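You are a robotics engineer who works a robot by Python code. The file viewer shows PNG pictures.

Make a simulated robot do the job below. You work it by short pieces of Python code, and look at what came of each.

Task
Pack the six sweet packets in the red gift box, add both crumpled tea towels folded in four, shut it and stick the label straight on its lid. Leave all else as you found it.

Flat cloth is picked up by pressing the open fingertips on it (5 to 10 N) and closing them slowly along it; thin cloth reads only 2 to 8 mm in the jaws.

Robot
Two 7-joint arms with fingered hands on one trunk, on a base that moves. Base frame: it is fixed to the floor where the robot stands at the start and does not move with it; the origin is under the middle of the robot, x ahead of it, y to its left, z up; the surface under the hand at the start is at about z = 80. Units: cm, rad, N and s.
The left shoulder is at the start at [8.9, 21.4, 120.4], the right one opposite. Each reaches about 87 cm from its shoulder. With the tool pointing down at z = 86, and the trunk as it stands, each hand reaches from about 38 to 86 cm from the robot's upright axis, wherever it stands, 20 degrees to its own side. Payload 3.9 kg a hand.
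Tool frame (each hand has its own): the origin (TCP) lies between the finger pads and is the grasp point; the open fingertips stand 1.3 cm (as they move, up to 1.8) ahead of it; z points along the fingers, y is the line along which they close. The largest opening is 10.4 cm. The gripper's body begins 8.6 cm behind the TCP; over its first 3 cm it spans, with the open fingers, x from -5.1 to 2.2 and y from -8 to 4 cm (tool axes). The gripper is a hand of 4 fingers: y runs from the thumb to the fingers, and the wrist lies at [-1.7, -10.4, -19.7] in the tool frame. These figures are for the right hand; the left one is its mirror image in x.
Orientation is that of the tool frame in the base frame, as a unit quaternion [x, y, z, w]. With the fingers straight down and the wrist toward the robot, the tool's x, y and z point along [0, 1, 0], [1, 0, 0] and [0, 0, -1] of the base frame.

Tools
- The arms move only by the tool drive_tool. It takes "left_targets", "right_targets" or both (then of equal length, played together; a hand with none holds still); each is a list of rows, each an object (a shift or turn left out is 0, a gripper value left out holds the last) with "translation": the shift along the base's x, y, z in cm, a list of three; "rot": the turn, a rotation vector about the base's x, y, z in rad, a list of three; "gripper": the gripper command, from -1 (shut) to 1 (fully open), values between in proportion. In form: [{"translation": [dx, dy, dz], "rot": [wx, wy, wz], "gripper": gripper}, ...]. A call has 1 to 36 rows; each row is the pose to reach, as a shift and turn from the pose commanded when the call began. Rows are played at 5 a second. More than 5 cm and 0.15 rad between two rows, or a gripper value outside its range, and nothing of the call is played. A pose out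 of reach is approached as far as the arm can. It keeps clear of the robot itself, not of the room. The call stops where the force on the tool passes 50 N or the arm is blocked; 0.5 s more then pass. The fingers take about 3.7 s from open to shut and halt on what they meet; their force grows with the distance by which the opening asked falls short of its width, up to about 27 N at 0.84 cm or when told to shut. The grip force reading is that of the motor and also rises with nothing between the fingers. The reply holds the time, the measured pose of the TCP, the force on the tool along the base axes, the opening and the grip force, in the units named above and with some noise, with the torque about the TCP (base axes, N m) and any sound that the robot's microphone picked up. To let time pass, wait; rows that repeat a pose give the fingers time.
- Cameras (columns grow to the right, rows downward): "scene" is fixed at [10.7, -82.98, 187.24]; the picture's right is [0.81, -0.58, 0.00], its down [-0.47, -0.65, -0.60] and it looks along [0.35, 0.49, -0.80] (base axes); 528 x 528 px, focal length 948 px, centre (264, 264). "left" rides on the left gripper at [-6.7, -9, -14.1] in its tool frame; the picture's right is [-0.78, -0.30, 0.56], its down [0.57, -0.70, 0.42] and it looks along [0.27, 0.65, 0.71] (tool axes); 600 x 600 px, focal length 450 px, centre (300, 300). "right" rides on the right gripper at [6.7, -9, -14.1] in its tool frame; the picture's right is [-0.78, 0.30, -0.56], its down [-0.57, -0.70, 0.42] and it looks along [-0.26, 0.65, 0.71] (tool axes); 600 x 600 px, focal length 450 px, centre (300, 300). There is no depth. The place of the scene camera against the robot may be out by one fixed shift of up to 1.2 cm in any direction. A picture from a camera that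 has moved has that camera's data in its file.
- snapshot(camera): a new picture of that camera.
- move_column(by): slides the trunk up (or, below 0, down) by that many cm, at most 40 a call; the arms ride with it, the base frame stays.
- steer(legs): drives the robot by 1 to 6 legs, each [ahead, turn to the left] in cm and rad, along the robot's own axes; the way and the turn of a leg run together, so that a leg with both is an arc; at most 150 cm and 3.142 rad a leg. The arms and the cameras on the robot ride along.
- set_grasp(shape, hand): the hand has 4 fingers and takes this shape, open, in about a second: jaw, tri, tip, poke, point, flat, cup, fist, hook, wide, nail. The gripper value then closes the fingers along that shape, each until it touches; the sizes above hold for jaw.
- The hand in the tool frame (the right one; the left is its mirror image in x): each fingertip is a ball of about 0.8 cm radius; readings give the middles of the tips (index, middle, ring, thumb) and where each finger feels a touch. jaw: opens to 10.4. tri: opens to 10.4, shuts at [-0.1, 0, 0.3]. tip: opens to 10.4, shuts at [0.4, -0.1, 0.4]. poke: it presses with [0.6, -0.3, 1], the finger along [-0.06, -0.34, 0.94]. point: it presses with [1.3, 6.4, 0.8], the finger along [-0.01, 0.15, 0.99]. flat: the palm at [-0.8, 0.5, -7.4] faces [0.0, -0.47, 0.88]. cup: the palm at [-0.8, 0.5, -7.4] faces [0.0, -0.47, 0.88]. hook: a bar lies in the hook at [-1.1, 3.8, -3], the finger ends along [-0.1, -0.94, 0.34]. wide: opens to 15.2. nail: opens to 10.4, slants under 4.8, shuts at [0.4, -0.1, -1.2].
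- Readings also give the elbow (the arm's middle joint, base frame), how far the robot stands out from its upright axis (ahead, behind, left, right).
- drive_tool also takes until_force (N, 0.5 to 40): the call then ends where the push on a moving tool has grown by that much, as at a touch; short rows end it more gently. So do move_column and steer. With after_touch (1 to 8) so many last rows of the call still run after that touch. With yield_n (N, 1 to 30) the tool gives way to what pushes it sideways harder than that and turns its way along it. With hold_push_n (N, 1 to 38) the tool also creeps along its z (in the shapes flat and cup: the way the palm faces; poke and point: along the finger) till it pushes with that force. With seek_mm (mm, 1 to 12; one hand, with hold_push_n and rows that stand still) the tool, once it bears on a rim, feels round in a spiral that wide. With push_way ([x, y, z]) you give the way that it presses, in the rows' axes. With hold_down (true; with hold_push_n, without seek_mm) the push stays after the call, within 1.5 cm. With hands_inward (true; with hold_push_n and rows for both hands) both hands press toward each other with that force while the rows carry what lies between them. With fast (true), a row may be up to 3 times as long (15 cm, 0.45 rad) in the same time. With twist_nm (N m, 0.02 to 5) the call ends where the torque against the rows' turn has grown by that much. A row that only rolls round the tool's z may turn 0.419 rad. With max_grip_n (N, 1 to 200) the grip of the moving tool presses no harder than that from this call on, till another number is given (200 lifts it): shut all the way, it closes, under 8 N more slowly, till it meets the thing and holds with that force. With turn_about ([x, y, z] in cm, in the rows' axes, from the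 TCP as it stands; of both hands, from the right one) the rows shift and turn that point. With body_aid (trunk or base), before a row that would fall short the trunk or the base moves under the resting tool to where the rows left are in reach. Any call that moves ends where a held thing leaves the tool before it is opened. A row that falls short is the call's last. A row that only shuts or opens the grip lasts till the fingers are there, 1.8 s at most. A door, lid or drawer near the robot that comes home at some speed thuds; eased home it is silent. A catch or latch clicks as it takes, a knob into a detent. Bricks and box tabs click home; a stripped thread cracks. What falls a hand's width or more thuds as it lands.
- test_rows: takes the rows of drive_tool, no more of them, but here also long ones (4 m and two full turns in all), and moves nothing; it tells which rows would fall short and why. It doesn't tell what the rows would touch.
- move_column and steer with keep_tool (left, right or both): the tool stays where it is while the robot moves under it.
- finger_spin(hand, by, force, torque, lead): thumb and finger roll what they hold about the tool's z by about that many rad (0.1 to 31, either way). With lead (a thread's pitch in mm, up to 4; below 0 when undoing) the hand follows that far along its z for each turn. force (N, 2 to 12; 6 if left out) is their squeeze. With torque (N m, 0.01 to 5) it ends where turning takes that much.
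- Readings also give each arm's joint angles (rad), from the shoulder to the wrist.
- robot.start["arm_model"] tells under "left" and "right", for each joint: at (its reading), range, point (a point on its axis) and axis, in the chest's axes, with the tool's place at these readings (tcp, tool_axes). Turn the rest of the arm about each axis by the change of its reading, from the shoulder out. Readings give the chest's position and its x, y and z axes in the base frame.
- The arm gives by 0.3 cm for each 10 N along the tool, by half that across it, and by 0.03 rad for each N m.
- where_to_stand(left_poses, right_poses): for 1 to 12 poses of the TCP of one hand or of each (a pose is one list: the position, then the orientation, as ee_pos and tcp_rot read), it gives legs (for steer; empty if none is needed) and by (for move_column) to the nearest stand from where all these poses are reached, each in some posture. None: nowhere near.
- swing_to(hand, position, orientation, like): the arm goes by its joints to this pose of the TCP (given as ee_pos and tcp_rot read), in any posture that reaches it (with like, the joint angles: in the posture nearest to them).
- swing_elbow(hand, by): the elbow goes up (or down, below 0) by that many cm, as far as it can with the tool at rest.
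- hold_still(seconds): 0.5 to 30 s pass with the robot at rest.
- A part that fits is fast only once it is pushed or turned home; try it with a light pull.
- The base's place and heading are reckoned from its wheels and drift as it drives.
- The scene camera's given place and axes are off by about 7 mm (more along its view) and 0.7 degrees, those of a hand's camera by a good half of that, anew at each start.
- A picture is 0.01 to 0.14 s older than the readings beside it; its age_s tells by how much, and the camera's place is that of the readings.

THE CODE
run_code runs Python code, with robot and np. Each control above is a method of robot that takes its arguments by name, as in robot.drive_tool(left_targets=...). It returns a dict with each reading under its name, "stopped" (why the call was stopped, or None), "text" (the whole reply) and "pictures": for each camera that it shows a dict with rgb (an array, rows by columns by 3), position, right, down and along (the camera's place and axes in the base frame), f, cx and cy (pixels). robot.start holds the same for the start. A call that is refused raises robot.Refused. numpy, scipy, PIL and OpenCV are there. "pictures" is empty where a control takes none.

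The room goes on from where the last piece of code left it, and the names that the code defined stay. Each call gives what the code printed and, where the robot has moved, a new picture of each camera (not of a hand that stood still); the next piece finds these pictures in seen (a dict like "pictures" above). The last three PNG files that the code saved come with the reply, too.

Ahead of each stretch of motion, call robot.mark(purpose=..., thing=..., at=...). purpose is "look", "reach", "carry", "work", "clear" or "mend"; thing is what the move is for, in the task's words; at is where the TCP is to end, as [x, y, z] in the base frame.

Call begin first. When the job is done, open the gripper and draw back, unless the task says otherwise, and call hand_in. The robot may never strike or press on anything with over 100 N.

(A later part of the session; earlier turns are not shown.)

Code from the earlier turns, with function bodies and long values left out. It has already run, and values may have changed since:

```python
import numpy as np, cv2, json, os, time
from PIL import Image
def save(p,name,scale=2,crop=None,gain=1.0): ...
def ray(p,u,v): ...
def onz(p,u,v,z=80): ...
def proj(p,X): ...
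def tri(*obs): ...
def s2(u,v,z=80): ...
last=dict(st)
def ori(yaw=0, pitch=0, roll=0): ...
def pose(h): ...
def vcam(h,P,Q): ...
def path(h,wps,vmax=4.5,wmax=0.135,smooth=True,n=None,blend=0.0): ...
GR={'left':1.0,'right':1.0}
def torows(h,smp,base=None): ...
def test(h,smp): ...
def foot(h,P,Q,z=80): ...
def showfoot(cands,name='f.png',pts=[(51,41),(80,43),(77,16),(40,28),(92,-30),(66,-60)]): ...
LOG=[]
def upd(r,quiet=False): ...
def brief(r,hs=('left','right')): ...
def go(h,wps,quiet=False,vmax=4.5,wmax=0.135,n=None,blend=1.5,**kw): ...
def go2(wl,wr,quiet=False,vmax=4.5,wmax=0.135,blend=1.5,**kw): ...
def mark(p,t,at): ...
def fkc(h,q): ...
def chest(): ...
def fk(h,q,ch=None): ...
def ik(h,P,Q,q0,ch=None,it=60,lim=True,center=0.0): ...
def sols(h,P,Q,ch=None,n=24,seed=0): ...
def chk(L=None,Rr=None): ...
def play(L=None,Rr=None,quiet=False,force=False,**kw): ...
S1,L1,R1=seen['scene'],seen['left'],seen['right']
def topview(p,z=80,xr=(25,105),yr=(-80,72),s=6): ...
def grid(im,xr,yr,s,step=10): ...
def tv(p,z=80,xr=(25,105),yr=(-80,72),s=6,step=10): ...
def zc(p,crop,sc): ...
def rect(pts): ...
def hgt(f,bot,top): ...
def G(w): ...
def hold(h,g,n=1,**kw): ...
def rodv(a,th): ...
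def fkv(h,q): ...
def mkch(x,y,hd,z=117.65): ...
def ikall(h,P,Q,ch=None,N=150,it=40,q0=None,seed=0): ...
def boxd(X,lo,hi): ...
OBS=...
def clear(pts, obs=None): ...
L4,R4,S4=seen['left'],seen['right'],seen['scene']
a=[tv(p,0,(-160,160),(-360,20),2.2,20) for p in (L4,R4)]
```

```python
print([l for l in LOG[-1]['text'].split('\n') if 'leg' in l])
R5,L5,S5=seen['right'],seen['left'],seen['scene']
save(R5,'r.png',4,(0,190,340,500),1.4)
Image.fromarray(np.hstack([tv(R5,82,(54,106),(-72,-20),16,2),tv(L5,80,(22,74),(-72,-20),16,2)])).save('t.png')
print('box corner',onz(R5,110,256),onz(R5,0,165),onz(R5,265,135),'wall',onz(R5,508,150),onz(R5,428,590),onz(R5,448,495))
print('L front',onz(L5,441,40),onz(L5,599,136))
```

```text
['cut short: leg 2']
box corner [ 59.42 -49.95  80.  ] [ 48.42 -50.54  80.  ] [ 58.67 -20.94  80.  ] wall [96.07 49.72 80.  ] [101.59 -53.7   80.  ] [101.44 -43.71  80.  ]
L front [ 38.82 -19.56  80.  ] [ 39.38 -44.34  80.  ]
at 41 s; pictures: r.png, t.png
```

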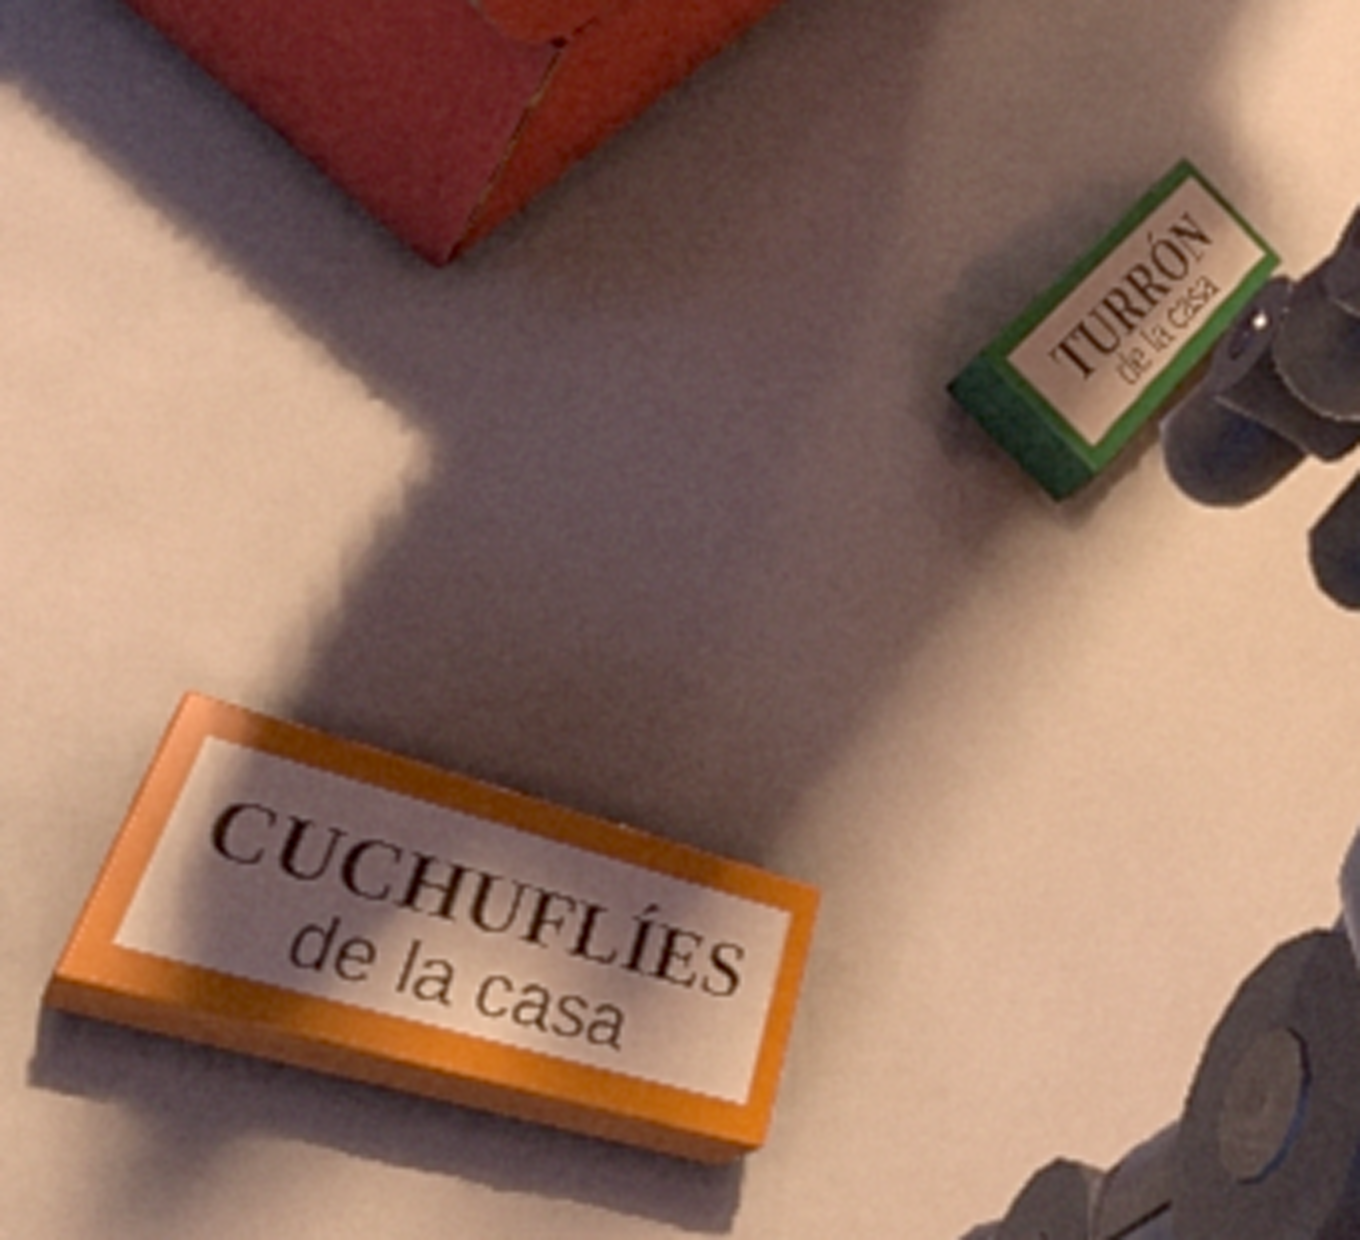

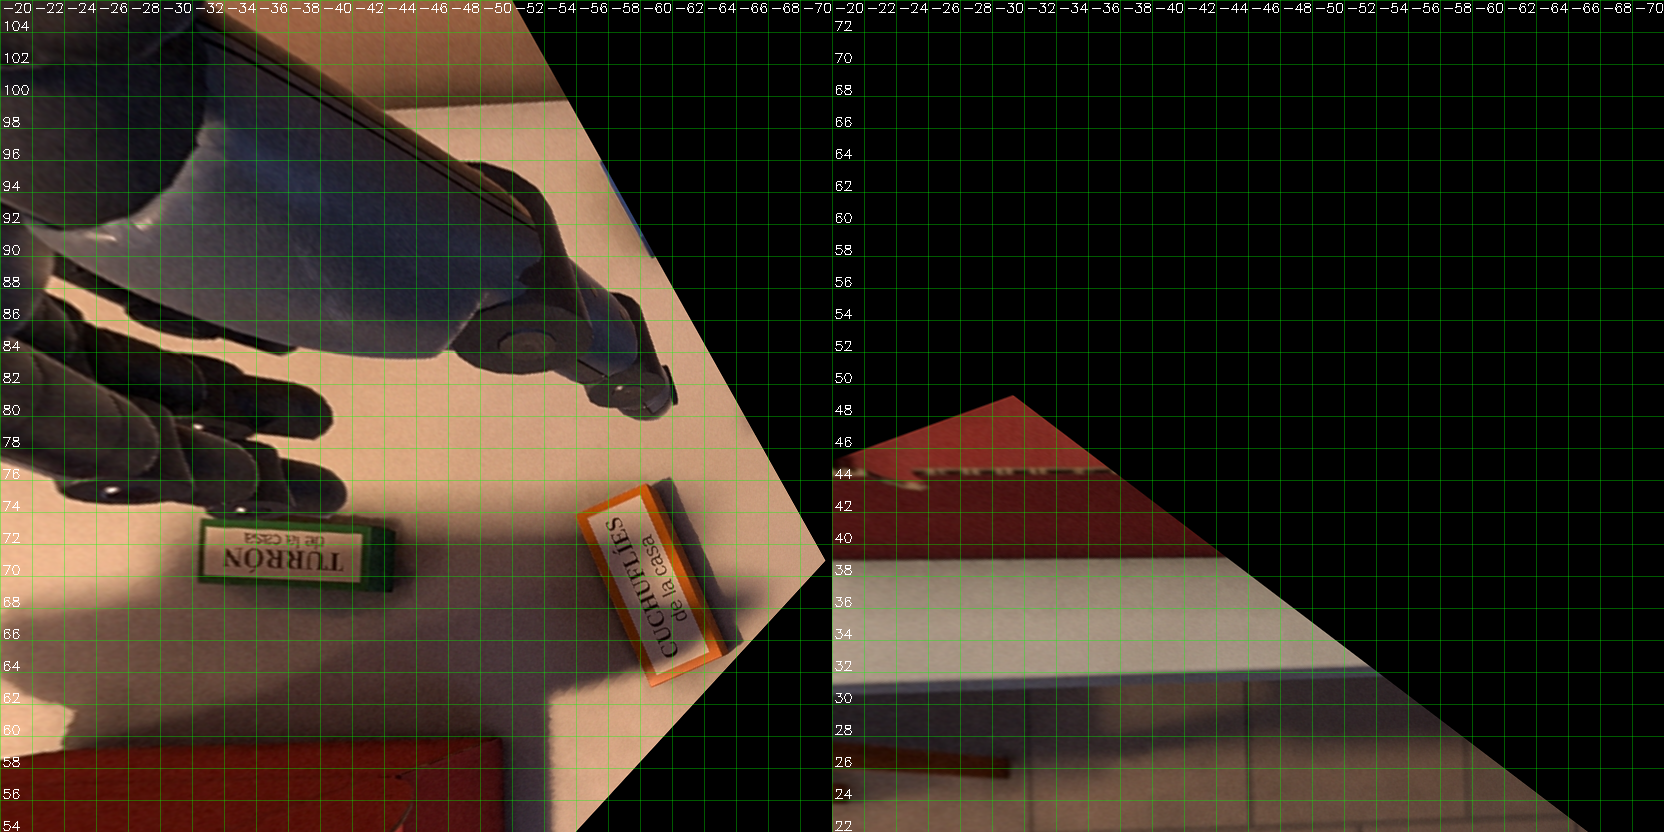

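```python
print('flap',tri((S5,505.5,346),(R5,165,17)),tri((S5,492,386),(R5,111,154)),tri((R1,226.5,126),(R5,165,17)),tri((R1,168,200.5),(R5,111,154)))
print('hinge',tri((R1,66,200),(R5,140,200)),'corner',tri((R1,47,243),(R5,110,256)))
print('orange',tri((R1,120+283/4,120+379/4),(R5,820/4,190+888/4)),tri((R1,120+163/4,120+718/4),(R5,190/4,190+692/4)))
OBS['lid']=((59.3,-50,80),(61,-19,115));OBS['flaps']=((59.3,-56.5,87),(62,-12.5,107.5));OBS['wall']=((101,-200,0),(120,200,300))
print(last['right_joint angles'],last['right_elbow'])
def fam(h,P,Q,ch=None,N=400,qref=None,obs=None):
    q,m,pts=ikall(h,P,Q,ch,N=N)
    if len(q)==0: print('   none');return
    c=clear(pts,obs);out=[]
    for i in np.argsort(-pts[:,3,2]):
        if not any(np.abs(q[i]-o).max()<0.45 for o in out):
            if qref is None or abs(q[i,2]-qref[2])<1.6:
                out.append(q[i]);print('  ',q[i],'m%.2f c%.1f'%(m[i],c[i]),pts[i,3])
T={'orange':((69,-60.8,81.5),ori(113)),'p_orange':((45.6,-39,82),ori(91)),'green':((71.5,-39,81.5),ori(177)),'p_green':((53.9,-43.9,82),ori(91)),'p_coc':((53,-33,82),ori(91)),'coc90':((92.3,-30.6,81.5),ori(90)),'coc0':((92.3,-30.6,81.5),ori(0))}
ch=mkch(38.4,-101,90,115)
for k,(P,Q) in T.items(): print(k);fam('right',P,Q,ch,qref=last['right_joint angles'])
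```

```text
flap (array([ 59.92, -56.1 , 105.25]), [0.54, 0.54]) (array([ 59.93, -56.33,  97.72]), [0.4, 0.4]) (array([ 59.36, -55.53, 104.68]), [0.29, 0.29]) (array([ 59.42, -55.6 ,  96.69]), [0.25, 0.25])
hinge (array([ 59.4 , -49.49,  88.  ]), [0.18, 0.18]) corner (array([ 59.6 , -49.74,  80.3 ]), [0.37, 0.37])
orange (array([ 73.98, -55.6 ,  81.59]), [0.11, 0.11]) (array([ 63.15, -60.3 ,  81.47]), [0.2, 0.2])
[0.7, 2.339, -1.035, 2.224, -1.042, 0.44, 3.03] [83.51, -102.1, 134.99]
orange
   [-0.68  2.55  0.06  2.35  2.82  0.29 -0.68] m0.02 c10.3 [ 78.39 -81.55 133.81]
   [-0.67  2.37  0.1   2.23 -2.84  0.14 -1.41] m0.02 c10.3 [ 81.92 -84.21 131.74]
   [-0.67  2.3   0.07  2.15 -2.36  0.07 -1.97] m0.26 c10.3 [ 83.26 -85.3  130.59]
   [-0.68  2.27  0.02  2.1  -1.94  0.02 -2.44] m0.30 c10.3 [ 83.93 -85.88 129.92]
   [-0.66  2.15 -0.09  2.1  -1.24 -0.01  2.98] m0.02 c9.6 [ 85.95 -88.22 127.7 ]
   [-0.61  2.09 -0.23  2.18 -0.6  -0.1   2.25] m0.33 c8.7 [ 86.77 -89.53 126.64]
   [-0.5   2.03 -0.35  2.26 -0.2  -0.16  1.78] m0.25 c8.0 [ 87.52 -90.85 125.45]
   [ 0.07  1.97 -0.91  2.35  0.06 -0.22  1.45] m0.16 c7.3 [ 88.24 -92.1  124.1 ]
   [ 0.56  1.96 -1.42  2.37  0.09 -0.24  1.38] m0.14 c7.1 [ 88.4  -92.34 123.78]
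   [ 1.03  1.96 -1.92  2.38  0.09 -0.25  1.33] m0.13 c7.1 [ 88.45 -92.52 123.57]
   [ 1.6   1.96 -2.51  2.36  0.11 -0.26  1.26] m0.06 c7.1 [ 88.44 -92.83 123.27]
   [-1.13  1.89  0.32  2.3   0.27 -0.27  1.23] m0.02 c7.0 [ 88.51 -93.32 122.84]
   [-0.67  1.58 -0.01  2.4   0.69 -0.52  0.65] m0.11 c6.0 [ 89.5  -98.05 115.64]
   [-0.52  1.21  0.17  2.11 -1.89  0.8   2.98] m0.02 c7.9 [  87.62 -101.03  106.34]
   [-0.54  1.09  0.02  2.43  0.8  -0.9   0.22] m0.09 c9.6 [  85.89 -102.97  103.31]
   [-0.41  0.66  0.32  2.14 -2.13  1.21  2.73] m0.27 c10.3 [  78.67 -103.05   93.9 ]
   [-0.44  0.64  0.08  2.42  0.72 -1.23 -0.08] m0.09 c10.3 [  77.7  -103.87   93.43]
   [-0.01 -0.38  0.43  2.36  0.17 -1.78 -0.87] m0.02 c8.8 [ 51.08 -91.6   87.67]
   [-0.32  0.18  0.17  2.41  0.54 -1.52 -0.38] m0.11 c10.3 [  66.25 -100.79   87.24]
   [-0.25  0.06  0.54  2.19 -2.45  1.58  2.35] m0.32 c10.3 [ 63.77 -98.95  86.5 ]
p_orange
   [ 2.07  0.43 -2.55  1.46 -1.66  0.32 -1.52] m0.02 c4.6 [ 58.2  -65.72 129.78]
   [ 2.    0.57 -2.55  1.79  0.67 -0.47  2.33] m0.02 c2.8 [ 62.91 -65.42 128.79]
   [ 1.76  0.74 -2.05  1.5  -1.97  0.67 -1.7 ] m0.52 c0.7 [ 68.32 -64.96 123.98]
   [ 1.6   0.84 -2.02  1.81  0.72 -0.81  1.82] m0.54 c-2.3 [ 72.28 -65.79 120.33]
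   [ 1.42  0.85 -1.59  1.52 -2.17  0.91 -1.89] m0.69 c-3.0 [ 73.46 -66.13 116.61]
   [ 1.21  0.88 -1.56  1.8   0.63 -1.04  1.53] m0.71 c-3.6 [ 75.61 -67.83 111.6 ]
   [ 1.06  0.82 -1.12  1.55 -2.38  1.11 -2.11] m0.49 c-4.0 [ 75.3  -68.48 108.36]
   [ 0.84  0.73 -1.11  1.76  0.46 -1.24  1.23] m0.75 c-2.3 [ 74.82 -71.24 101.93]
   [ 0.72  0.61 -0.65  1.58 -2.65  1.29 -2.39] m0.22 c-3.4 [ 73.18 -72.29  99.05]
   [ 0.52  0.33 -0.65  1.68  0.14 -1.39  0.79] m0.61 c1.9 [ 66.92 -76.66  92.06]
   [ 0.38 -0.38 -0.08  1.56 -0.44 -1.32  0.17] m0.02 c4.6 [ 48.86 -82.22  90.96]
   [ 0.36 -0.38  0.21  1.71  2.81  1.33  2.98] m0.02 c4.6 [ 49.72 -82.44  90.47]
green
   [ 1.52  0.94 -2.55  0.89  0.27  1.16  0.94] m0.02 c11.7 [ 76.4  -67.91 118.  ]
   [ 1.47  0.98 -1.96  0.9   2.84 -1.16 -1.77] m0.02 c11.7 [ 76.46 -67.94 117.98]
   [ 1.25  1.05 -1.5   0.99  2.45 -1.2  -1.6 ] m0.41 c11.7 [ 79.21 -70.06 114.82]
   [ 1.3   1.02 -2.02  0.79 -0.2   1.2   1.12] m0.55 c11.7 [ 78.81 -69.77 114.32]
   [ 1.11  1.01 -1.55  0.71 -0.58  1.28  1.24] m0.68 c11.7 [ 79.39 -70.82 110.92]
   [ 1.01  1.03 -1.05  1.04  2.11 -1.3  -1.48] m0.70 c11.7 [ 80.28 -71.76 110.53]
   [ 0.95  0.95 -1.09  0.65 -0.97  1.39  1.31] m0.62 c11.7 [ 78.92 -71.41 107.78]
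   [ 0.8   0.88 -0.56  1.06  1.72 -1.49 -1.4 ] m0.52 c11.7 [ 79.04 -72.8  105.03]
   [ 0.84  0.83 -0.59  0.61 -1.41  1.52  1.35] m0.49 c11.7 [ 77.56 -71.62 104.79]
   [ 0.77  0.64  0.02  0.62 -2.    1.69  1.33] m0.32 c11.7 [ 74.89 -71.39 101.8 ]
   [ 0.72  0.62 -0.09  1.04  1.26 -1.72 -1.42] m0.29 c9.7 [ 74.49 -72.29 100.14]
   [ 0.78  0.46  0.5   0.69 -2.5   1.82  1.26] m0.19 c9.4 [ 71.63 -70.69  99.99]
   [ 0.81  0.31  0.42  0.97  0.67 -1.92 -1.6 ] m0.09 c3.4 [ 67.34 -69.66  99.02]
p_green
   [ 2.09  0.7  -2.53  1.76 -2.16  0.4  -1.21] m0.04 c-2.2 [ 65.65 -67.37 131.82]
   [ 1.94  0.94 -2.55  2.01  0.4  -0.57  2.26] m0.02 c-3.6 [ 73.12 -68.58 128.46]
   [ 1.75  1.05 -2.07  1.78 -2.16  0.67 -1.65] m0.50 c-4.0 [ 76.09 -69.07 125.05]
   [ 1.51  1.16 -2.02  2.05  0.53 -0.81  1.79] m0.46 c-3.0 [ 80.14 -71.17 120.33]
   [ 1.36  1.16 -1.6   1.8  -2.23  0.86 -1.89] m0.63 c-3.8 [ 80.62 -71.37 118.13]
   [ 1.11  1.18 -1.56  2.06  0.54 -0.97  1.53] m0.46 c-3.2 [ 82.55 -73.6  113.41]
   [ 0.96  1.13 -1.12  1.81 -2.33  1.02 -2.09] m0.54 c-3.4 [ 82.41 -73.96 110.93]
   [ 0.72  1.06 -1.11  2.04  0.48 -1.14  1.27] m0.48 c-3.1 [ 82.53 -76.58 105.34]
   [ 0.59  0.94 -0.65  1.82 -2.48  1.2  -2.35] m0.38 c-3.3 [ 81.31 -77.41 102.06]
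   [ 0.37  0.68 -0.65  1.98  0.29 -1.35  0.87] m0.53 c-2.4 [ 76.69 -81.22  94.1 ]
   [ 0.29  0.47 -0.18  1.86 -2.81  1.4  -2.79] m0.05 c-2.4 [ 72.59 -82.57  90.9 ]
   [ 0.21 -0.38 -0.01  1.84 -0.37 -1.38 -0.05] m0.02 c-1.5 [ 49.55 -85.99  89.28]
   [ 0.21  0.18 -0.34  1.91 -0.01 -1.44  0.42] m0.56 c-1.5 [ 64.47 -84.87  87.57]
p_coc
   [ 1.91  0.61 -2.55  1.27 -1.29  0.25 -2.15] m0.02 c-3.9 [ 64.85 -64.83 126.45]
   [ 1.89  0.69 -2.55  1.59  0.74 -0.33  2.08] m0.02 c-3.7 [ 66.99 -65.26 126.33]
   [ 1.65  0.83 -2.02  1.27 -1.75  0.55 -2.11] m0.54 c-4.0 [ 71.68 -65.69 121.49]
   [ 1.59  0.89 -2.07  1.62  0.83 -0.62  1.62] m0.50 c-4.0 [ 73.7  -66.5  120.31]
   [ 1.31  0.91 -1.49  1.3  -2.03  0.79 -2.24] m0.76 c-4.0 [ 75.62 -67.43 114.64]
   [ 1.25  0.94 -1.6   1.62  0.77 -0.84  1.35] m0.90 c-4.0 [ 76.76 -68.33 113.2 ]
   [ 1.02  0.85 -1.03  1.32 -2.26  0.97 -2.4 ] m0.61 c-4.0 [ 76.46 -69.37 108.  ]
   [ 0.91  0.83 -1.12  1.59  0.63 -1.04  1.08] m0.93 c-4.0 [ 76.57 -70.76 104.92]
   [ 0.75  0.66 -0.56  1.34 -2.53  1.14 -2.62] m0.33 c-4.0 [ 74.23 -71.89 100.44]
   [ 0.62  0.48 -0.6   1.52  0.34 -1.24  0.71] m0.76 c-4.0 [ 70.32 -74.11  95.37]
   [ 0.65 -0.38  0.34  1.37 -0.43 -1.23 -0.06] m0.02 c-0.7 [ 48.82 -76.59  94.3 ]
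   [ 0.6  -0.34  0.56  1.51  2.84  1.26  2.78] m0.02 c-0.6 [ 50.86 -77.01  93.  ]
   [ 0.54 -0.01 -0.13  1.43 -0.07 -1.31  0.27] m0.39 c-0.6 [ 58.45 -76.42  91.48]
coc90
   [ 1.34  0.99 -2.    0.62  2.6  -0.55 -0.49] m0.27 c2.0 [ 77.84 -68.95 114.85]
   [ 1.32  1.   -2.55  0.59  0.45  0.55  2.03] m0.02 c2.0 [ 79.13 -70.1  113.79]
   [ 1.2   1.07 -1.62  0.73  2.14 -0.57 -0.3 ] m0.69 c2.0 [ 79.96 -70.86 113.55]
   [ 1.17  1.02 -2.11  0.45 -0.04  0.61  2.2 ] m0.42 c2.0 [ 79.77 -71.1  111.24]
   [ 0.99  1.06 -1.12  0.77  1.69 -0.68 -0.19] m0.74 c2.0 [ 81.   -72.56 110.26]
   [ 1.05  0.98 -1.65  0.32 -0.5   0.7   2.3 ] m0.29 c2.0 [ 79.25 -71.23 109.06]
   [ 0.98  0.93 -1.15  0.24 -0.98  0.77  2.32] m0.20 c2.0 [ 78.34 -70.83 107.97]
   [ 0.95  0.88 -0.67  0.2  -1.43  0.82  2.33] m0.16 c2.0 [ 77.88 -70.52 107.8 ]
   [ 0.91  0.81  0.    0.22 -2.09  0.88  2.32] m0.18 c2.0 [ 77.92 -70.69 107.45]
   [ 0.83  0.93 -0.59  0.75  1.28 -0.84 -0.22] m0.72 c2.0 [ 79.87 -72.94 106.31]
   [ 0.94  0.54  0.56  0.54  0.28 -1.06 -0.58] m0.51 c2.0 [ 72.65 -68.44 104.66]
   [ 0.8   0.73 -0.06  0.68  0.84 -0.99 -0.35] m0.64 c2.0 [ 76.62 -71.5  103.65]
coc0
   none
at 41 s; pictures: none, as the robot has not moved
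```

```python
def lean(yaw,a,h='right',pitch=0):
    # roll about the closing axis so that the ring finger rises
    return ori(yaw,pitch,a if h=='left' and False else (-a if h=='right' else a))
Qt=lean(90,20);print(Qt.apply([[-3.5,0,0],[-1.7,-10.4,-19.7],[6.7,-9,-14.1]]))
def best(h,P,Q,ch,q3=(-2.3,-1.5),N=200,obs=None):
    q,m,pts=ikall(h,P,Q,ch,N=N)
    if len(q)==0: return '--'
    k=(q[:,2]>q3[0])&(q[:,2]<q3[1])
    if not k.any(): return '-'
    c=clear(pts[k],obs);return '%.0f..%.0f'%(c.min(),c.max())
for a in (20,):
  T={'orange':((69,-60.8,81.5),lean(113,a)),'p_or':((45.6,-39,82),lean(91,a)),'green':((71.5,-38.5,81.5),lean(177,a)),'p_gr':((52.6,-43.9,82),lean(91,a)),'blue':((95,-62,81.5),lean(28,a)),'p_bl':((44.7,-32,82),lean(91,a)),'coc':((92.3,-30.6,81.5),lean(90,a)),'p_coc':((55.3,-35,82),lean(91,a))}
  for stand in [(38.4,-105,90,118),(38.4,-105,90,126),(38.4,-101,90,118),(38.4,-101,90,126),(38.4,-101,90,132),(38.4,-101,75,122),(38.4,-105,100,118),(38.4,-105,100,130),(38.4,-105,110,135)]:
    ch=mkch(*stand);print(stand,' '.join('%s:%s'%(k,best('right',P,Q,ch)) for k,(P,Q) in T.items()))
```

```text
[[  3.29  -0.     1.2 ]
 [ -5.14 -10.4   19.09]
 [-11.12  -9.    10.96]]
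(38.4, -105, 90, 118) orange:6..8 p_or:-0..4 green:11..11 p_gr:-0..2 blue:6..8 p_bl:-0..4 coc:7..7 p_coc:-4..-1
(38.4, -105, 90, 126) orange:7..9 p_or:2..4 green:11..11 p_gr:0..3 blue:6..9 p_bl:3..4 coc:-- p_coc:-3..-0
(38.4, -101, 90, 118) orange:6..7 p_or:-2..4 green:9..11 p_gr:-1..2 blue:5..7 p_bl:-4..3 coc:7..7 p_coc:-4..-2
(38.4, -101, 90, 126) orange:6..8 p_or:-1..4 green:11..11 p_gr:-2..3 blue:6..8 p_bl:-2..4 coc:7..7 p_coc:-4..-1
(38.4, -101, 90, 132) orange:7..9 p_or:1..4 green:11..11 p_gr:-1..4 blue:7..9 p_bl:2..4 coc:-- p_coc:-3..-1
(38.4, -101, 75, 122) orange:5..8 p_or:1..4 green:11..11 p_gr:-0..2 blue:5..7 p_bl:4..4 coc:-- p_coc:-3..1
(38.4, -105, 100, 118) orange:9..9 p_or:-1..4 green:11..11 p_gr:-1..3 blue:7..9 p_bl:-3..2 coc:7..7 p_coc:-4..-1
(38.4, -105, 100, 130) orange:9..9 p_or:1..4 green:11..11 p_gr:-0..4 blue:8..9 p_bl:1..4 coc:-- p_coc:-3..-0
(38.4, -105, 110, 135) orange:9..9 p_or:1..4 green:8..11 p_gr:-0..4 blue:9..9 p_bl:2..4 coc:-- p_coc:-3..1
at 41 s; pictures: none, as the robot has not moved
```

```python
def links(h,q,ch=None):
    c,A=ch or chest();p,M,pts,ax=fkv(h,np.array(q,float).reshape(-1,7));pts=pts@A.T+c;ax=ax@A.T
    E=pts[:,4]+ax[:,4]*np.einsum('ni,ni->n',pts[:,5]-pts[:,4],ax[:,4])[:,None]
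    return [(pts[:,1],pts[:,3],5.3),(pts[:,3],pts[:,4],5.0),(pts[:,4],E,3.6),(E,pts[:,5],4.2),(pts[:,5],pts[:,6],4.2)],pts
def clr(h,q,ch=None,obs=None,which=False):
    ls,pts=links(h,q,ch);out=np.full(len(pts),99.);nm=np.array(['']*len(pts),object)
    for j,(a,b,rad) in enumerate(ls):
        X=a[:,None]+(b-a)[:,None]*np.linspace(0,1,10)[None,:,None]
        for k,(lo,hi) in (obs or OBS).items():
            d=boxd(X,lo,hi).min(1)-rad;nm[d<out]=k+str(j);out=np.minimum(out,d)
    return (out,nm) if which else out
OBS['lid']=((59.2,-49.5,80),(60,-19,115));OBS['flaps']=((59.2,-56,88),(60,-12.5,106))
def fam(h,P,Q,ch=None,N=400,q3=(-2.6,0),obs=None,d=0.4):
    q,m,pts=ikall(h,P,Q,ch,N=N)
    if len(q)==0: print('   none');return
    c,nm=clr(h,q,ch,obs,True);out=[]
    for i in np.lexsort((q[:,2],q[:,5]>0)):
        if q3[0]<q[i,2]<q3[1] and not any(np.abs(q[i]-o).max()<d for o in out):
            out.append(q[i]);print('  ',q[i],'m%.2f c%.1f %s'%(m[i],c[i],nm[i]),pts[i,3])
ch=mkch(38.4,-104.9,90.2,124)
for k,(P,Q) in T.items():
    if k!='p_coc': print(k);fam('right',P,Q,ch,q3=(-2.4,-0.9))
# overlay check of the link model on the scene picture
im=np.ascontiguousarray(S4['rgb']).copy()
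rr=[x for x in LOG if abs(x['time_s']-28.4)<0.2][0]
ls,pts=links('left',rr['left_joint angles'],(np.array(rr['chest position']),np.array(rr['chest axes']).T))
for a,b,rad in ls:
    for t in np.linspace(0,1,5):
        X=a[0]+(b[0]-a[0])*t;uv=proj(S4,X);dep=(X-S4['position'])@S4['along']
        cv2.circle(im,tuple(int(x) for x in uv),int(rad*948/dep),(0,255,0),1)
save(im,'t.png',1.5)
```

```text
orange
   [ 1.33  1.46 -2.39  2.11 -0.37 -0.72  1.79] m0.18 c9.4 wall0 [ 86.31 -83.32 128.  ]
   [ 0.95  1.54 -1.96  2.14 -0.29 -0.71  1.56] m0.37 c7.7 wall0 [ 87.99 -86.99 125.04]
   [ 0.58  1.54 -1.56  2.15 -0.22 -0.72  1.38] m0.36 c6.9 wall0 [ 88.75 -89.87 122.45]
   [ 0.18  1.47 -1.11  2.16 -0.13 -0.73  1.14] m0.35 c6.7 wall0 [ 88.97 -93.51 118.81]
   [ 0.66  1.54 -1.28  2.13 -2.82  0.71 -2.19] m0.04 c7.3 wall0 [ 88.43 -88.45 123.72]
p_or
   [ 1.64  0.34 -2.33  1.36  0.97 -0.83  1.77] m0.23 c5.0 box4 [ 58.89 -66.74 125.73]
   [ 1.36  0.47 -1.93  1.33  0.72 -1.06  1.53] m0.64 c3.5 flaps2 [ 64.32 -67.69 119.54]
   [ 1.05  0.47 -1.49  1.28  0.44 -1.22  1.27] m0.79 c2.9 flaps1 [ 66.24 -70.71 112.03]
   [ 0.78  0.31 -1.07  1.2   0.11 -1.29  0.99] m0.72 c5.0 box4 [ 64.08 -74.93 105.29]
   [ 1.68  0.25 -2.31  0.98 -1.76  0.75 -1.85] m0.25 c5.0 box4 [ 56.13 -66.98 126.11]
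   [ 1.48  0.4  -1.89  1.02 -2.14  0.95 -1.94] m0.68 c4.6 lid1 [ 61.17 -66.95 122.34]
   [ 1.23  0.47 -1.46  1.07 -2.47  1.12 -2.1 ] m0.39 c2.8 flaps1 [ 64.67 -68.42 116.93]
   [ 0.94  0.41 -0.98  1.13 -2.84  1.24 -2.34] m0.02 c0.4 flaps2 [ 65.66 -71.71 110.01]
green
   [ 1.38  0.76 -2.3   0.66 -2.84 -0.91 -2.33] m0.02 c12.2 table4 [ 72.61 -69.8  121.97]
   [ 1.22  0.91 -1.77  0.81  2.84 -0.84 -2.12] m0.02 c12.2 table4 [ 76.47 -72.22 120.69]
   [ 1.03  0.96 -1.34  0.91  2.4  -0.86 -1.93] m0.46 c12.2 table4 [ 78.58 -74.55 117.89]
   [ 0.83  0.91 -0.94  0.97  2.02 -0.96 -1.8 ] m0.84 c12.2 table4 [ 79.03 -76.58 114.14]
   [ 1.27  0.9  -2.34  0.85  0.45  0.84  0.52] m0.22 c12.2 table4 [ 76.76 -72.45 120.57]
   [ 1.11  0.93 -1.96  0.76  0.04  0.86  0.68] m0.61 c12.2 table4 [ 78.07 -74.16 117.83]
   [ 0.95  0.91 -1.56  0.66 -0.36  0.92  0.82] m0.63 c11.7 wall3 [ 78.22 -75.42 114.97]
   [ 0.82  0.84 -1.12  0.58 -0.78  1.02  0.91] m0.55 c11.4 wall3 [ 77.45 -76.23 112.29]
p_gr
   [ 1.67  0.57 -2.4   1.67  0.71 -0.86  1.95] m0.17 c2.5 flaps2 [ 65.25 -67.3  128.55]
   [ 1.35  0.74 -1.98  1.66  0.56 -1.08  1.65] m0.58 c2.6 flaps2 [ 71.67 -69.41 121.69]
   [ 1.02  0.76 -1.58  1.63  0.39 -1.22  1.38] m0.78 c3.6 flaps2 [ 74.23 -72.83 114.36]
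   [ 0.69  0.63 -1.16  1.57  0.17 -1.32  1.09] m0.69 c5.1 box4 [ 73.19 -77.5  106.5 ]
   [ 1.77  0.43 -2.37  1.35 -2.01  0.73 -1.56] m0.19 c5.1 box4 [ 60.48 -67.02 130.24]
   [ 1.39  0.71 -1.79  1.41 -2.37  1.04 -1.85] m0.50 c2.4 flaps2 [ 70.07 -68.62 122.93]
   [ 1.1   0.75 -1.38  1.44 -2.58  1.18 -2.06] m0.28 c-0.4 flaps2 [ 73.29 -71.38 116.68]
   [ 0.76  0.66 -0.92  1.49 -2.84  1.3  -2.33] m0.02 c-1.5 flaps2 [ 73.7  -75.83 108.84]
blue
   [ 1.39  1.46 -2.37  1.78  0.8  -0.99  2.08] m0.19 c9.7 wall0 [ 86.05 -83.   128.86]
   [ 1.05  1.54 -1.95  1.79  0.74 -1.1   1.97] m0.62 c8.1 wall0 [ 87.6  -85.99 126.18]
   [ 0.66  1.54 -1.46  1.78  0.68 -1.19  1.86] m0.73 c7.2 wall0 [ 88.49 -88.71 123.16]
   [ 0.28  1.45 -0.98  1.75  0.59 -1.3   1.73] m0.71 c7.0 wall0 [ 88.72 -91.64 119.07]
   [ 1.43  1.4  -2.27  1.47 -2.06  0.94 -1.45] m0.30 c8.7 wall1 [ 84.96 -81.1  129.23]
   [ 1.14  1.5  -1.85  1.49 -2.17  1.05 -1.53] m0.69 c7.2 wall1 [ 86.83 -84.19 126.82]
   [ 0.83  1.52 -1.45  1.5  -2.26  1.14 -1.61] m0.60 c6.4 wall1 [ 87.85 -86.59 124.49]
   [ 0.47  1.48 -0.97  1.51 -2.37  1.23 -1.7 ] m0.49 c5.8 wall1 [ 88.5  -89.32 121.29]
p_bl
   [ 1.54  0.13 -2.4   0.88  1.31 -0.71  1.43] m0.17 c5.0 box4 [ 54.31 -67.72 120.98]
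   [ 1.36  0.23 -1.97  0.84  0.95 -0.88  1.3 ] m0.60 c4.0 flaps1 [ 57.73 -68.08 117.23]
   [ 1.16  0.22 -1.54  0.78  0.61 -1.    1.12] m0.62 c2.7 flaps1 [ 58.52 -69.7  112.84]
   [ 1.01  0.12 -1.13  0.69  0.27 -1.05  0.94] m0.52 c4.7 flaps1 [ 56.9  -71.75 109.42]
   [ 1.45  0.1  -2.2   0.39 -1.56  0.74 -2.34] m0.36 c5.0 box4 [ 53.91 -68.32 118.55]
   [ 1.37  0.15 -1.78  0.42 -1.99  0.83 -2.35] m0.38 c5.0 box4 [ 55.17 -68.35 117.5 ]
   [ 1.27  0.18 -1.36  0.46 -2.39  0.91 -2.4 ] m0.43 c3.5 flaps1 [ 56.49 -68.64 115.95]
   [ 1.13  0.17 -0.93  0.54 -2.79  0.99 -2.49] m0.07 c1.7 flaps1 [ 57.48 -69.52 113.43]
coc
   none
at 41 s; pictures: t.png
```

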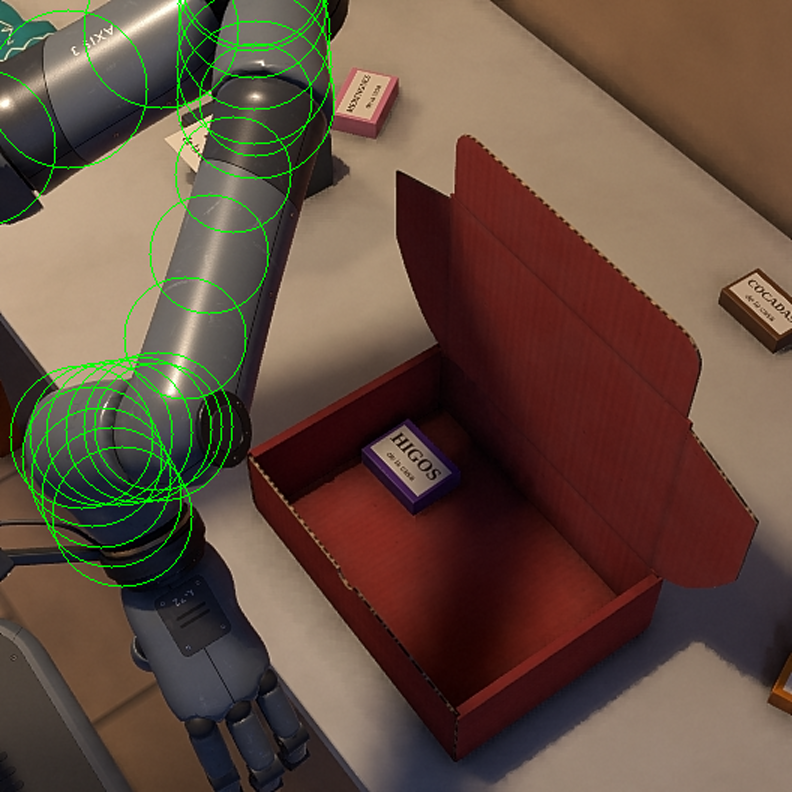

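```python
for k in ('p_or','p_gr','p_bl'):
    print(k);fam('right',*T[k],None,q3=(-2.4,-0.9))
Qo=lean(113.4,20)
s=path('right',[((71.5,-61.5,92),lean(110,15),G(7.2)),((69.0,-60.8,85),Qo,G(7.2)),((69.0,-60.8,81.5),Qo,G(7.2))],vmax=3.5,blend=1.5)
print(len(s),test('right',s))
```

```text
p_or
   [ 1.85  0.38 -2.4   1.52  1.09 -0.79  1.77] m0.17 c5.0 box4 [ 58.11 -67.37 125.89]
   [ 1.52  0.57 -1.95  1.5   0.83 -1.09  1.53] m0.61 c2.8 flaps2 [ 65.41 -67.21 118.64]
   [ 1.2   0.58 -1.55  1.46  0.59 -1.28  1.3 ] m0.72 c1.6 flaps1 [ 68.02 -69.12 110.81]
   [ 0.9   0.45 -1.13  1.39  0.28 -1.41  1.02] m0.60 c4.2 flaps1 [ 66.74 -72.66 102.67]
   [ 1.87  0.3  -2.4   1.13 -1.61  0.72 -1.87] m0.17 c5.0 box4 [ 55.75 -67.61 125.88]
   [ 1.65  0.48 -1.97  1.16 -1.99  0.97 -1.94] m0.60 c4.4 lid1 [ 61.88 -66.82 121.68]
   [ 1.4   0.56 -1.56  1.2  -2.3   1.15 -2.08] m0.56 c2.2 flaps1 [ 65.79 -67.47 116.13]
   [ 1.11  0.54 -1.12  1.24 -2.63  1.32 -2.28] m0.24 c-1.1 flaps2 [ 67.55 -69.61 109.  ]
p_gr
   [ 1.82  0.67 -2.38  1.81  0.79 -0.89  1.87] m0.19 c2.7 flaps2 [ 66.54 -68.41 127.16]
   [ 1.46  0.85 -1.95  1.8   0.65 -1.14  1.59] m0.62 c2.6 flaps2 [ 73.23 -69.87 119.42]
   [ 1.1   0.86 -1.53  1.78  0.49 -1.31  1.34] m0.70 c3.4 flaps2 [ 75.76 -72.53 111.42]
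   [ 0.76  0.72 -1.12  1.73  0.27 -1.43  1.06] m0.57 c4.9 flaps2 [ 74.73 -76.36 102.83]
   [ 1.92  0.53 -2.37  1.48 -1.92  0.75 -1.64] m0.19 c5.1 box4 [ 61.68 -68.22 129.1 ]
   [ 1.63  0.76 -1.95  1.52 -2.18  1.01 -1.82] m0.62 c2.9 flaps2 [ 69.51 -68.55 123.43]
   [ 1.3   0.85 -1.5   1.55 -2.41  1.21 -2.03] m0.46 c-0.4 flaps2 [ 74.03 -70.47 116.25]
   [ 0.93  0.79 -1.03  1.59 -2.66  1.37 -2.27] m0.21 c-2.4 flaps2 [ 75.44 -73.73 107.87]
p_bl
   [ 1.72  0.24 -2.37  1.1   1.33 -0.74  1.45] m0.20 c5.0 box4 [ 55.48 -67.06 120.91]
   [ 1.5   0.37 -1.96  1.08  1.   -0.96  1.31] m0.61 c2.3 flaps1 [ 60.11 -66.88 116.26]
   [ 1.27  0.37 -1.55  1.03  0.7  -1.12  1.14] m0.78 c0.2 flaps1 [ 61.8  -68.1  110.62]
   [ 1.06  0.27 -1.15  0.96  0.37 -1.21  0.93] m0.67 c2.2 flaps1 [ 60.59 -70.27 105.27]
   [ 1.66  0.22 -2.29  0.67 -1.47  0.76 -2.26] m0.28 c5.0 box4 [ 55.26 -67.08 119.18]
   [ 1.54  0.3  -1.89  0.68 -1.87  0.9  -2.27] m0.64 c3.7 lid1 [ 57.81 -66.89 116.98]
   [ 1.38  0.34 -1.48  0.72 -2.24  1.02 -2.34] m0.62 c1.2 flaps1 [ 59.84 -67.23 113.93]
   [ 1.2   0.32 -1.05  0.77 -2.63  1.14 -2.46] m0.24 c-1.6 flaps1 [ 60.92 -68.33 109.81]
7 every row is in reach
right fingertips at the last pose, as now bent (base frame): [[66.4, -56.8, 80.7], [68.3, -56.0, 81.4], [70.1, -55.1, 82.6], [71.1, -65.3, 81.2]]
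at 41 s; pictures: scene
```

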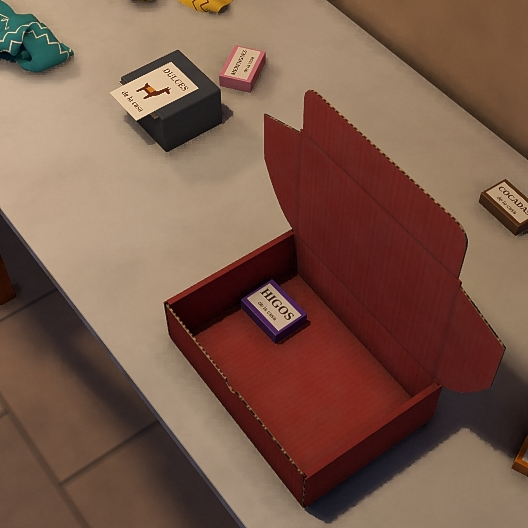

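```python
mark('reach','orange sweet packet',(69.2,-60.7,81.6))
r=upd(robot.move_column(by=7,keep_tool='right'))
Qo=lean(113.4,18)
r=go('right',[((72,-61.5,92),lean(110,13),G(7.2)),((69.4,-60.6,85),Qo,G(7.2)),((69.3,-60.65,82.8),Qo,G(7.2))],vmax=3.5)
print(last['right_joint angles'],clr('right',last['right_joint angles'],which=True))
r=go('right',[((69.3,-60.65,81.2),Qo)],vmax=0.6,until_force=2.5)
```

```text
t=43.2 stopped=None
  L p=[16.11, -61.06, 106.88] F=[0.1, 0.2, -0.1] w=7.97 gf=0.2
  R p=[72.99, -61.64, 101.02] F=[-0.2, 0.1, 0.0] w=7.94 gf=0.1
t=47.6 stopped=None
  R p=[69.48, -60.67, 82.82] F=[-0.2, 0.0, -0.2] w=7.17 gf=0.2
  extra: {"right joints allow a turn about the tool's z of": [2.618, -4.538]}
[-0.117, 1.349, -0.728, 2.169, 0.035, -0.712, 0.846] (array([7.29]), array(['wall0'], dtype=object))
t=49.1 stopped=stopped in row 4 (right hand): the force on the tool changed by as much as was asked; the commanded pose now lies on the row's line, as far along as the tool got
  R p=[69.26, -60.61, 81.37] F=[0.0, 0.4, 0.4] w=7.14 gf=0.1
  extra: {'right_touch': [[1.62, 4.66, 1.23], None, None, None], "right joints allow a turn about the tool's z of": [2.793, -4.538], 'stopped in row 4 (right hand)': "the force on the tool changed by as much as was asked; the commanded pose now lies on the row's line, as far along as the tool got"}
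at 49 s; pictures: scene, right, left
```

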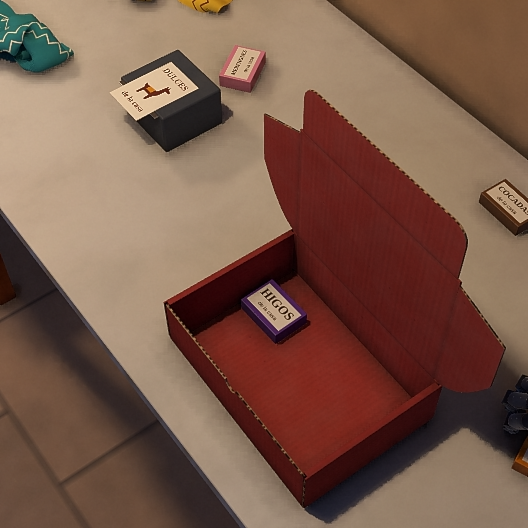

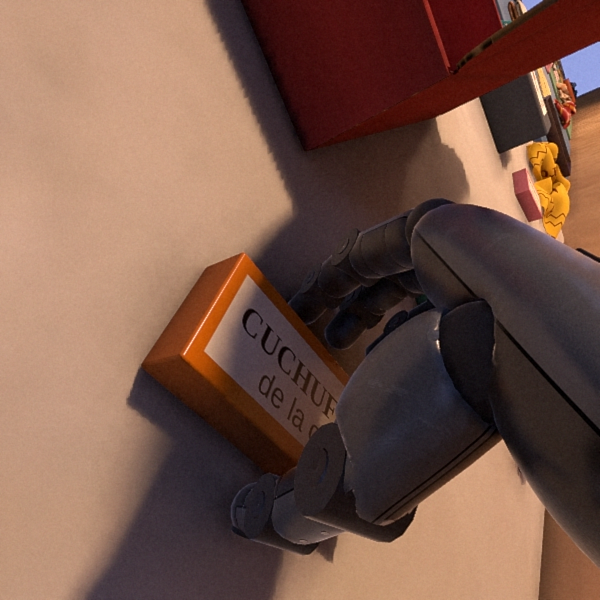

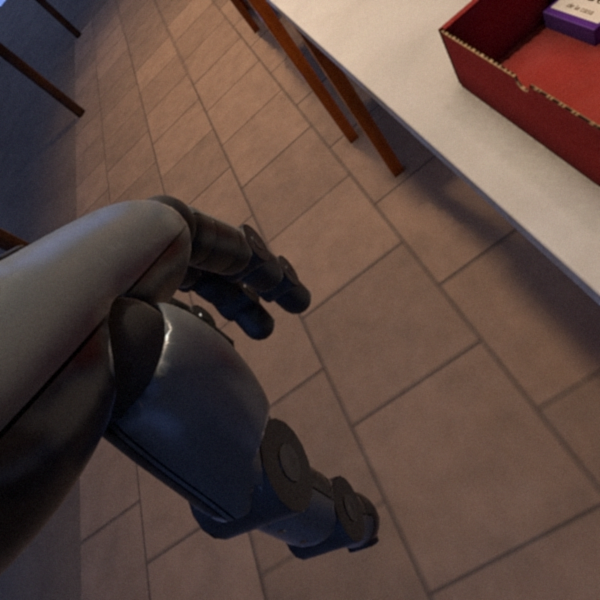

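```python
P,Q=pose('right')
r=play(Rr=[(P+[0,0,0.12],Q,-1)],max_grip_n=8)
if last['right_gripper_width']>5.2 or last['right_gripper_force']<5: r=hold('right',-1,1)
print(last.get('right_touch'),last['right_fingertips'])
assert 4.2<last['right_gripper_width']<5.2
mark('carry','orange sweet packet',(46,-39,82))
Qp=lean(91.5,18)
r=go('right',[((69.3,-62,86),Qo),((64,-67,92),lean(105,18)),((52,-65,93),lean(95,18)),((46.5,-52,93),Qp)],blend=1.5)
print(last['right_joint angles'],last['right_elbow'],clr('right',last['right_joint angles'],which=True))
R6=robot.snapshot(camera='right')['pictures']['right']
Image.fromarray(np.hstack([tv(R6,80.0,(32,64),(-54,-16),20,2),tv(R6,87.6,(32,64),(-54,-16),20,2)])).save('t.png')
```

```text
t=49.8 stopped=None
  R p=[69.38, -60.67, 81.46] F=[0.4, 0.0, 0.0] w=5.86 gf=0.1
  extra: {"right joints allow a turn about the tool's z of": [2.618, -4.538]}
t=50.6 stopped=None
  R p=[69.36, -60.66, 81.48] F=[0.3, -0.2, 0.2] w=4.64 gf=7.3
  extra: {'left_mean force': [0.05, 0.03, -0.16], 'right_mean force': [0.34, 0.06, 0.14], 'right_touch': [[1.02, 2.39, 0.38], [-1.16, 2.24, 0.33], [-3.03, 2.25, 0.64], [0.0, -2.67, 0.37]], "right joints allow a turn about the tool's z of": [2.618, -4.538]}
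[[1.02, 2.39, 0.38], [-1.16, 2.24, 0.33], [-3.03, 2.25, 0.64], [0.0, -2.67, 0.37]] [[0.91, 3.05, 0.43], [-1.08, 2.98, 0.32], [-3.18, 2.61, -0.01], [-0.06, -3.32, 0.3]]
t=52.1 stopped=stopped in row 4 (right hand): the held thing left the tool; the commanded pose is now the measured one
  R p=[63.23, -65.65, 90.82] F=[-0.4, 0.2, 0.3] w=2.24 gf=0.0
  extra: {"right joints allow a turn about the tool's z of": [1.92, 0.0], 'stopped in row 4 (right hand)': 'the held thing left the tool; the commanded pose is now the measured one'}
[-0.333, 1.009, -0.492, 2.513, -0.016, -1.223, 0.623] [84.21, -103.39, 108.51] (array([11.56]), array(['wall0'], dtype=object))
at 52 s; pictures: scene, right, t.png
```

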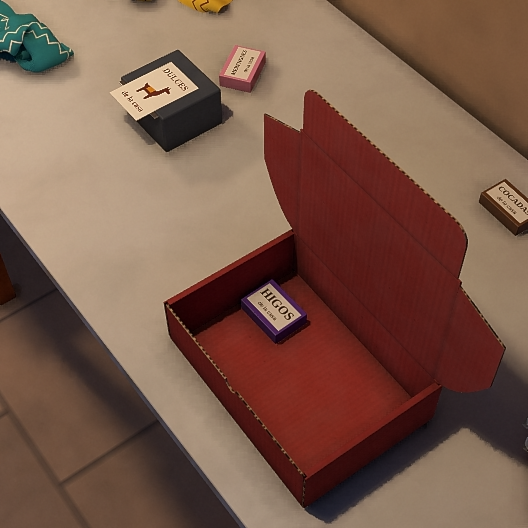

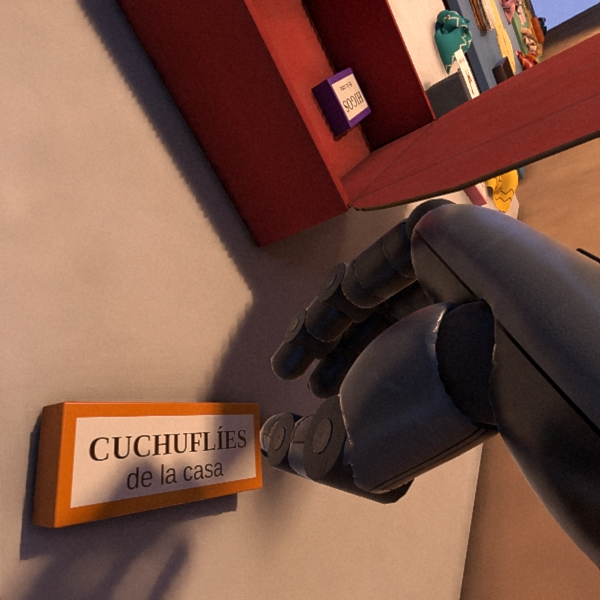

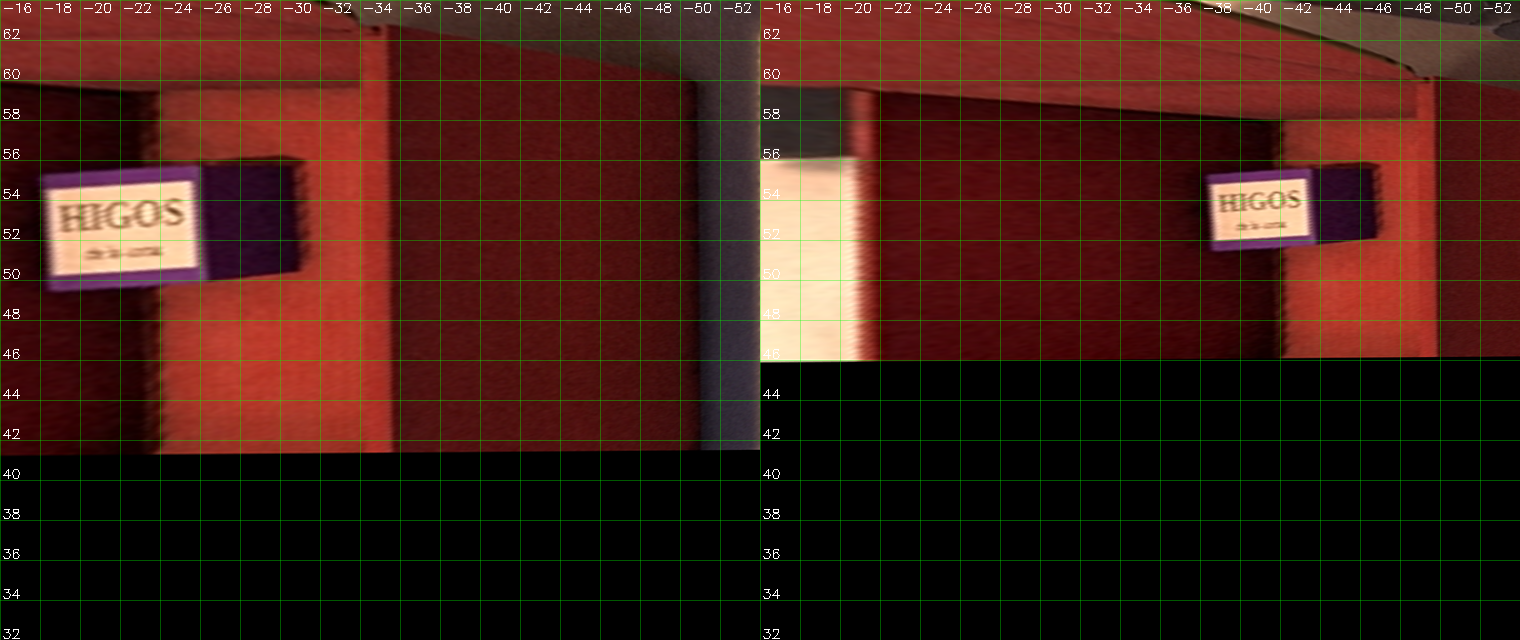

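```python
R7=seen['right'];TZ=79.7
pts=[onz(R7,*q,TZ+1.85) for q in [(64,402),(260,401),(263,488),(52,527)]]
print(pts,rect(pts))
Image.fromarray(tv(R7,TZ+1.85,(50,76),(-78,-52),30,2)).save('t.png')
```

```text
[array([ 59.65, -69.12,  81.55]), array([ 67.42, -59.92,  81.55]), array([ 71.28, -63.31,  81.55]), array([ 63.32, -72.39,  81.55])] c=[ 65.42 -66.19] e1=12.1@49 e2=5.0@-42
at 52 s; pictures: t.png
```

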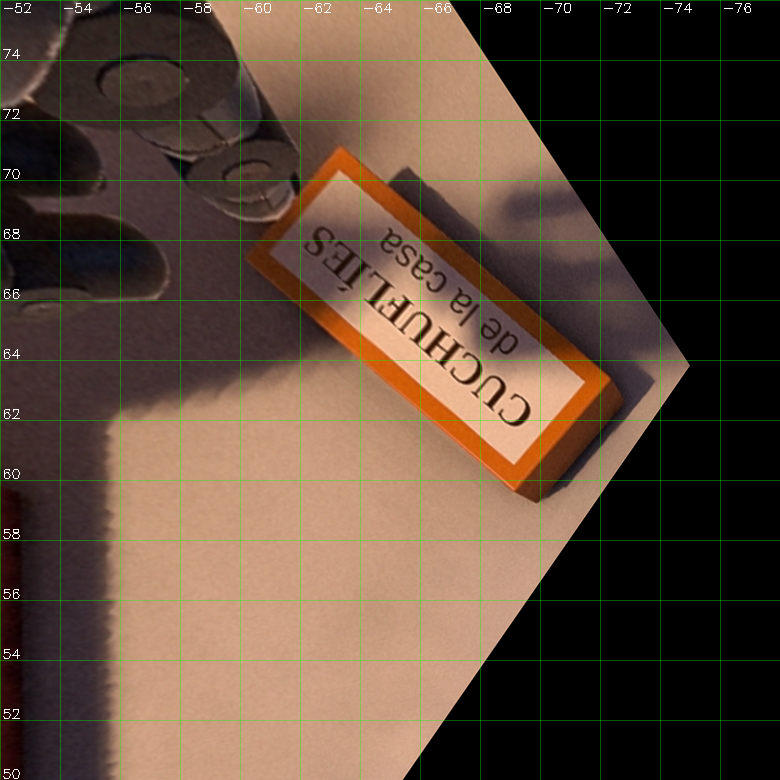

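```python
mark('mend','orange sweet packet',(65.3,-66.3,81.4))
r=upd(robot.set_grasp(shape='tri',hand='right'));GR['right']=1.0
print(last['right_fingertips'])
Qo=lean(138.5,13)
r=go('right',[((65.3,-66.3,85),Qo,G(7.5)),((65.3,-66.3,81.4),Qo,G(7))],vmax=3)
r=hold('right',-1,1,max_grip_n=10)
print(last.get('right_touch'),last['right_fingertips'],last['right_joint angles'])
```

```text
t=53.5 stopped=None
  L p=[16.11, -61.07, 106.93] F=[0.0, 0.2, -0.2] w=7.97 gf=0.0
  R p=[63.25, -65.52, 90.76] F=[-0.1, 0.1, -0.2] w=9.54 gf=0.0
[[1.21, 5.55, 0.38], [-1.08, 5.6, 0.5], [-3.01, -0.91, -5.04], [-0.08, -5.75, 0.28]]
t=55.7 stopped=None
  R p=[65.33, -66.31, 81.36] F=[0.0, -0.2, 0.3] w=7.33 gf=0.0
  extra: {'right_touch': [[1.51, 4.54, 1.24], None, None, None], "right joints allow a turn about the tool's z of": [1.571, -4.363]}
t=57.6 stopped=None
  R p=[65.35, -66.33, 81.34] F=[-0.3, -0.1, -0.4] w=4.38 gf=10.1
  extra: {'left_mean force': [0.07, 0.21, -0.14], 'right_mean force': [-0.08, -0.19, 0.15], 'right_touch': [[0.97, 2.44, 0.39], [-1.04, 2.32, 0.47], None, [-0.01, -2.62, 0.35]], "right joints allow a turn about the tool's z of": [1.571, -4.363]}
[[0.97, 2.44, 0.39], [-1.04, 2.32, 0.47], None, [-0.01, -2.62, 0.35]] [[0.89, 2.94, 0.38], [-1.1, 2.78, 0.41], [-3.0, -0.68, -5.74], [0.01, -3.17, 0.34]] [-0.375, 1.295, -0.522, 2.265, 0.405, -0.49, 0.133]
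at 58 s; pictures: scene, right
```

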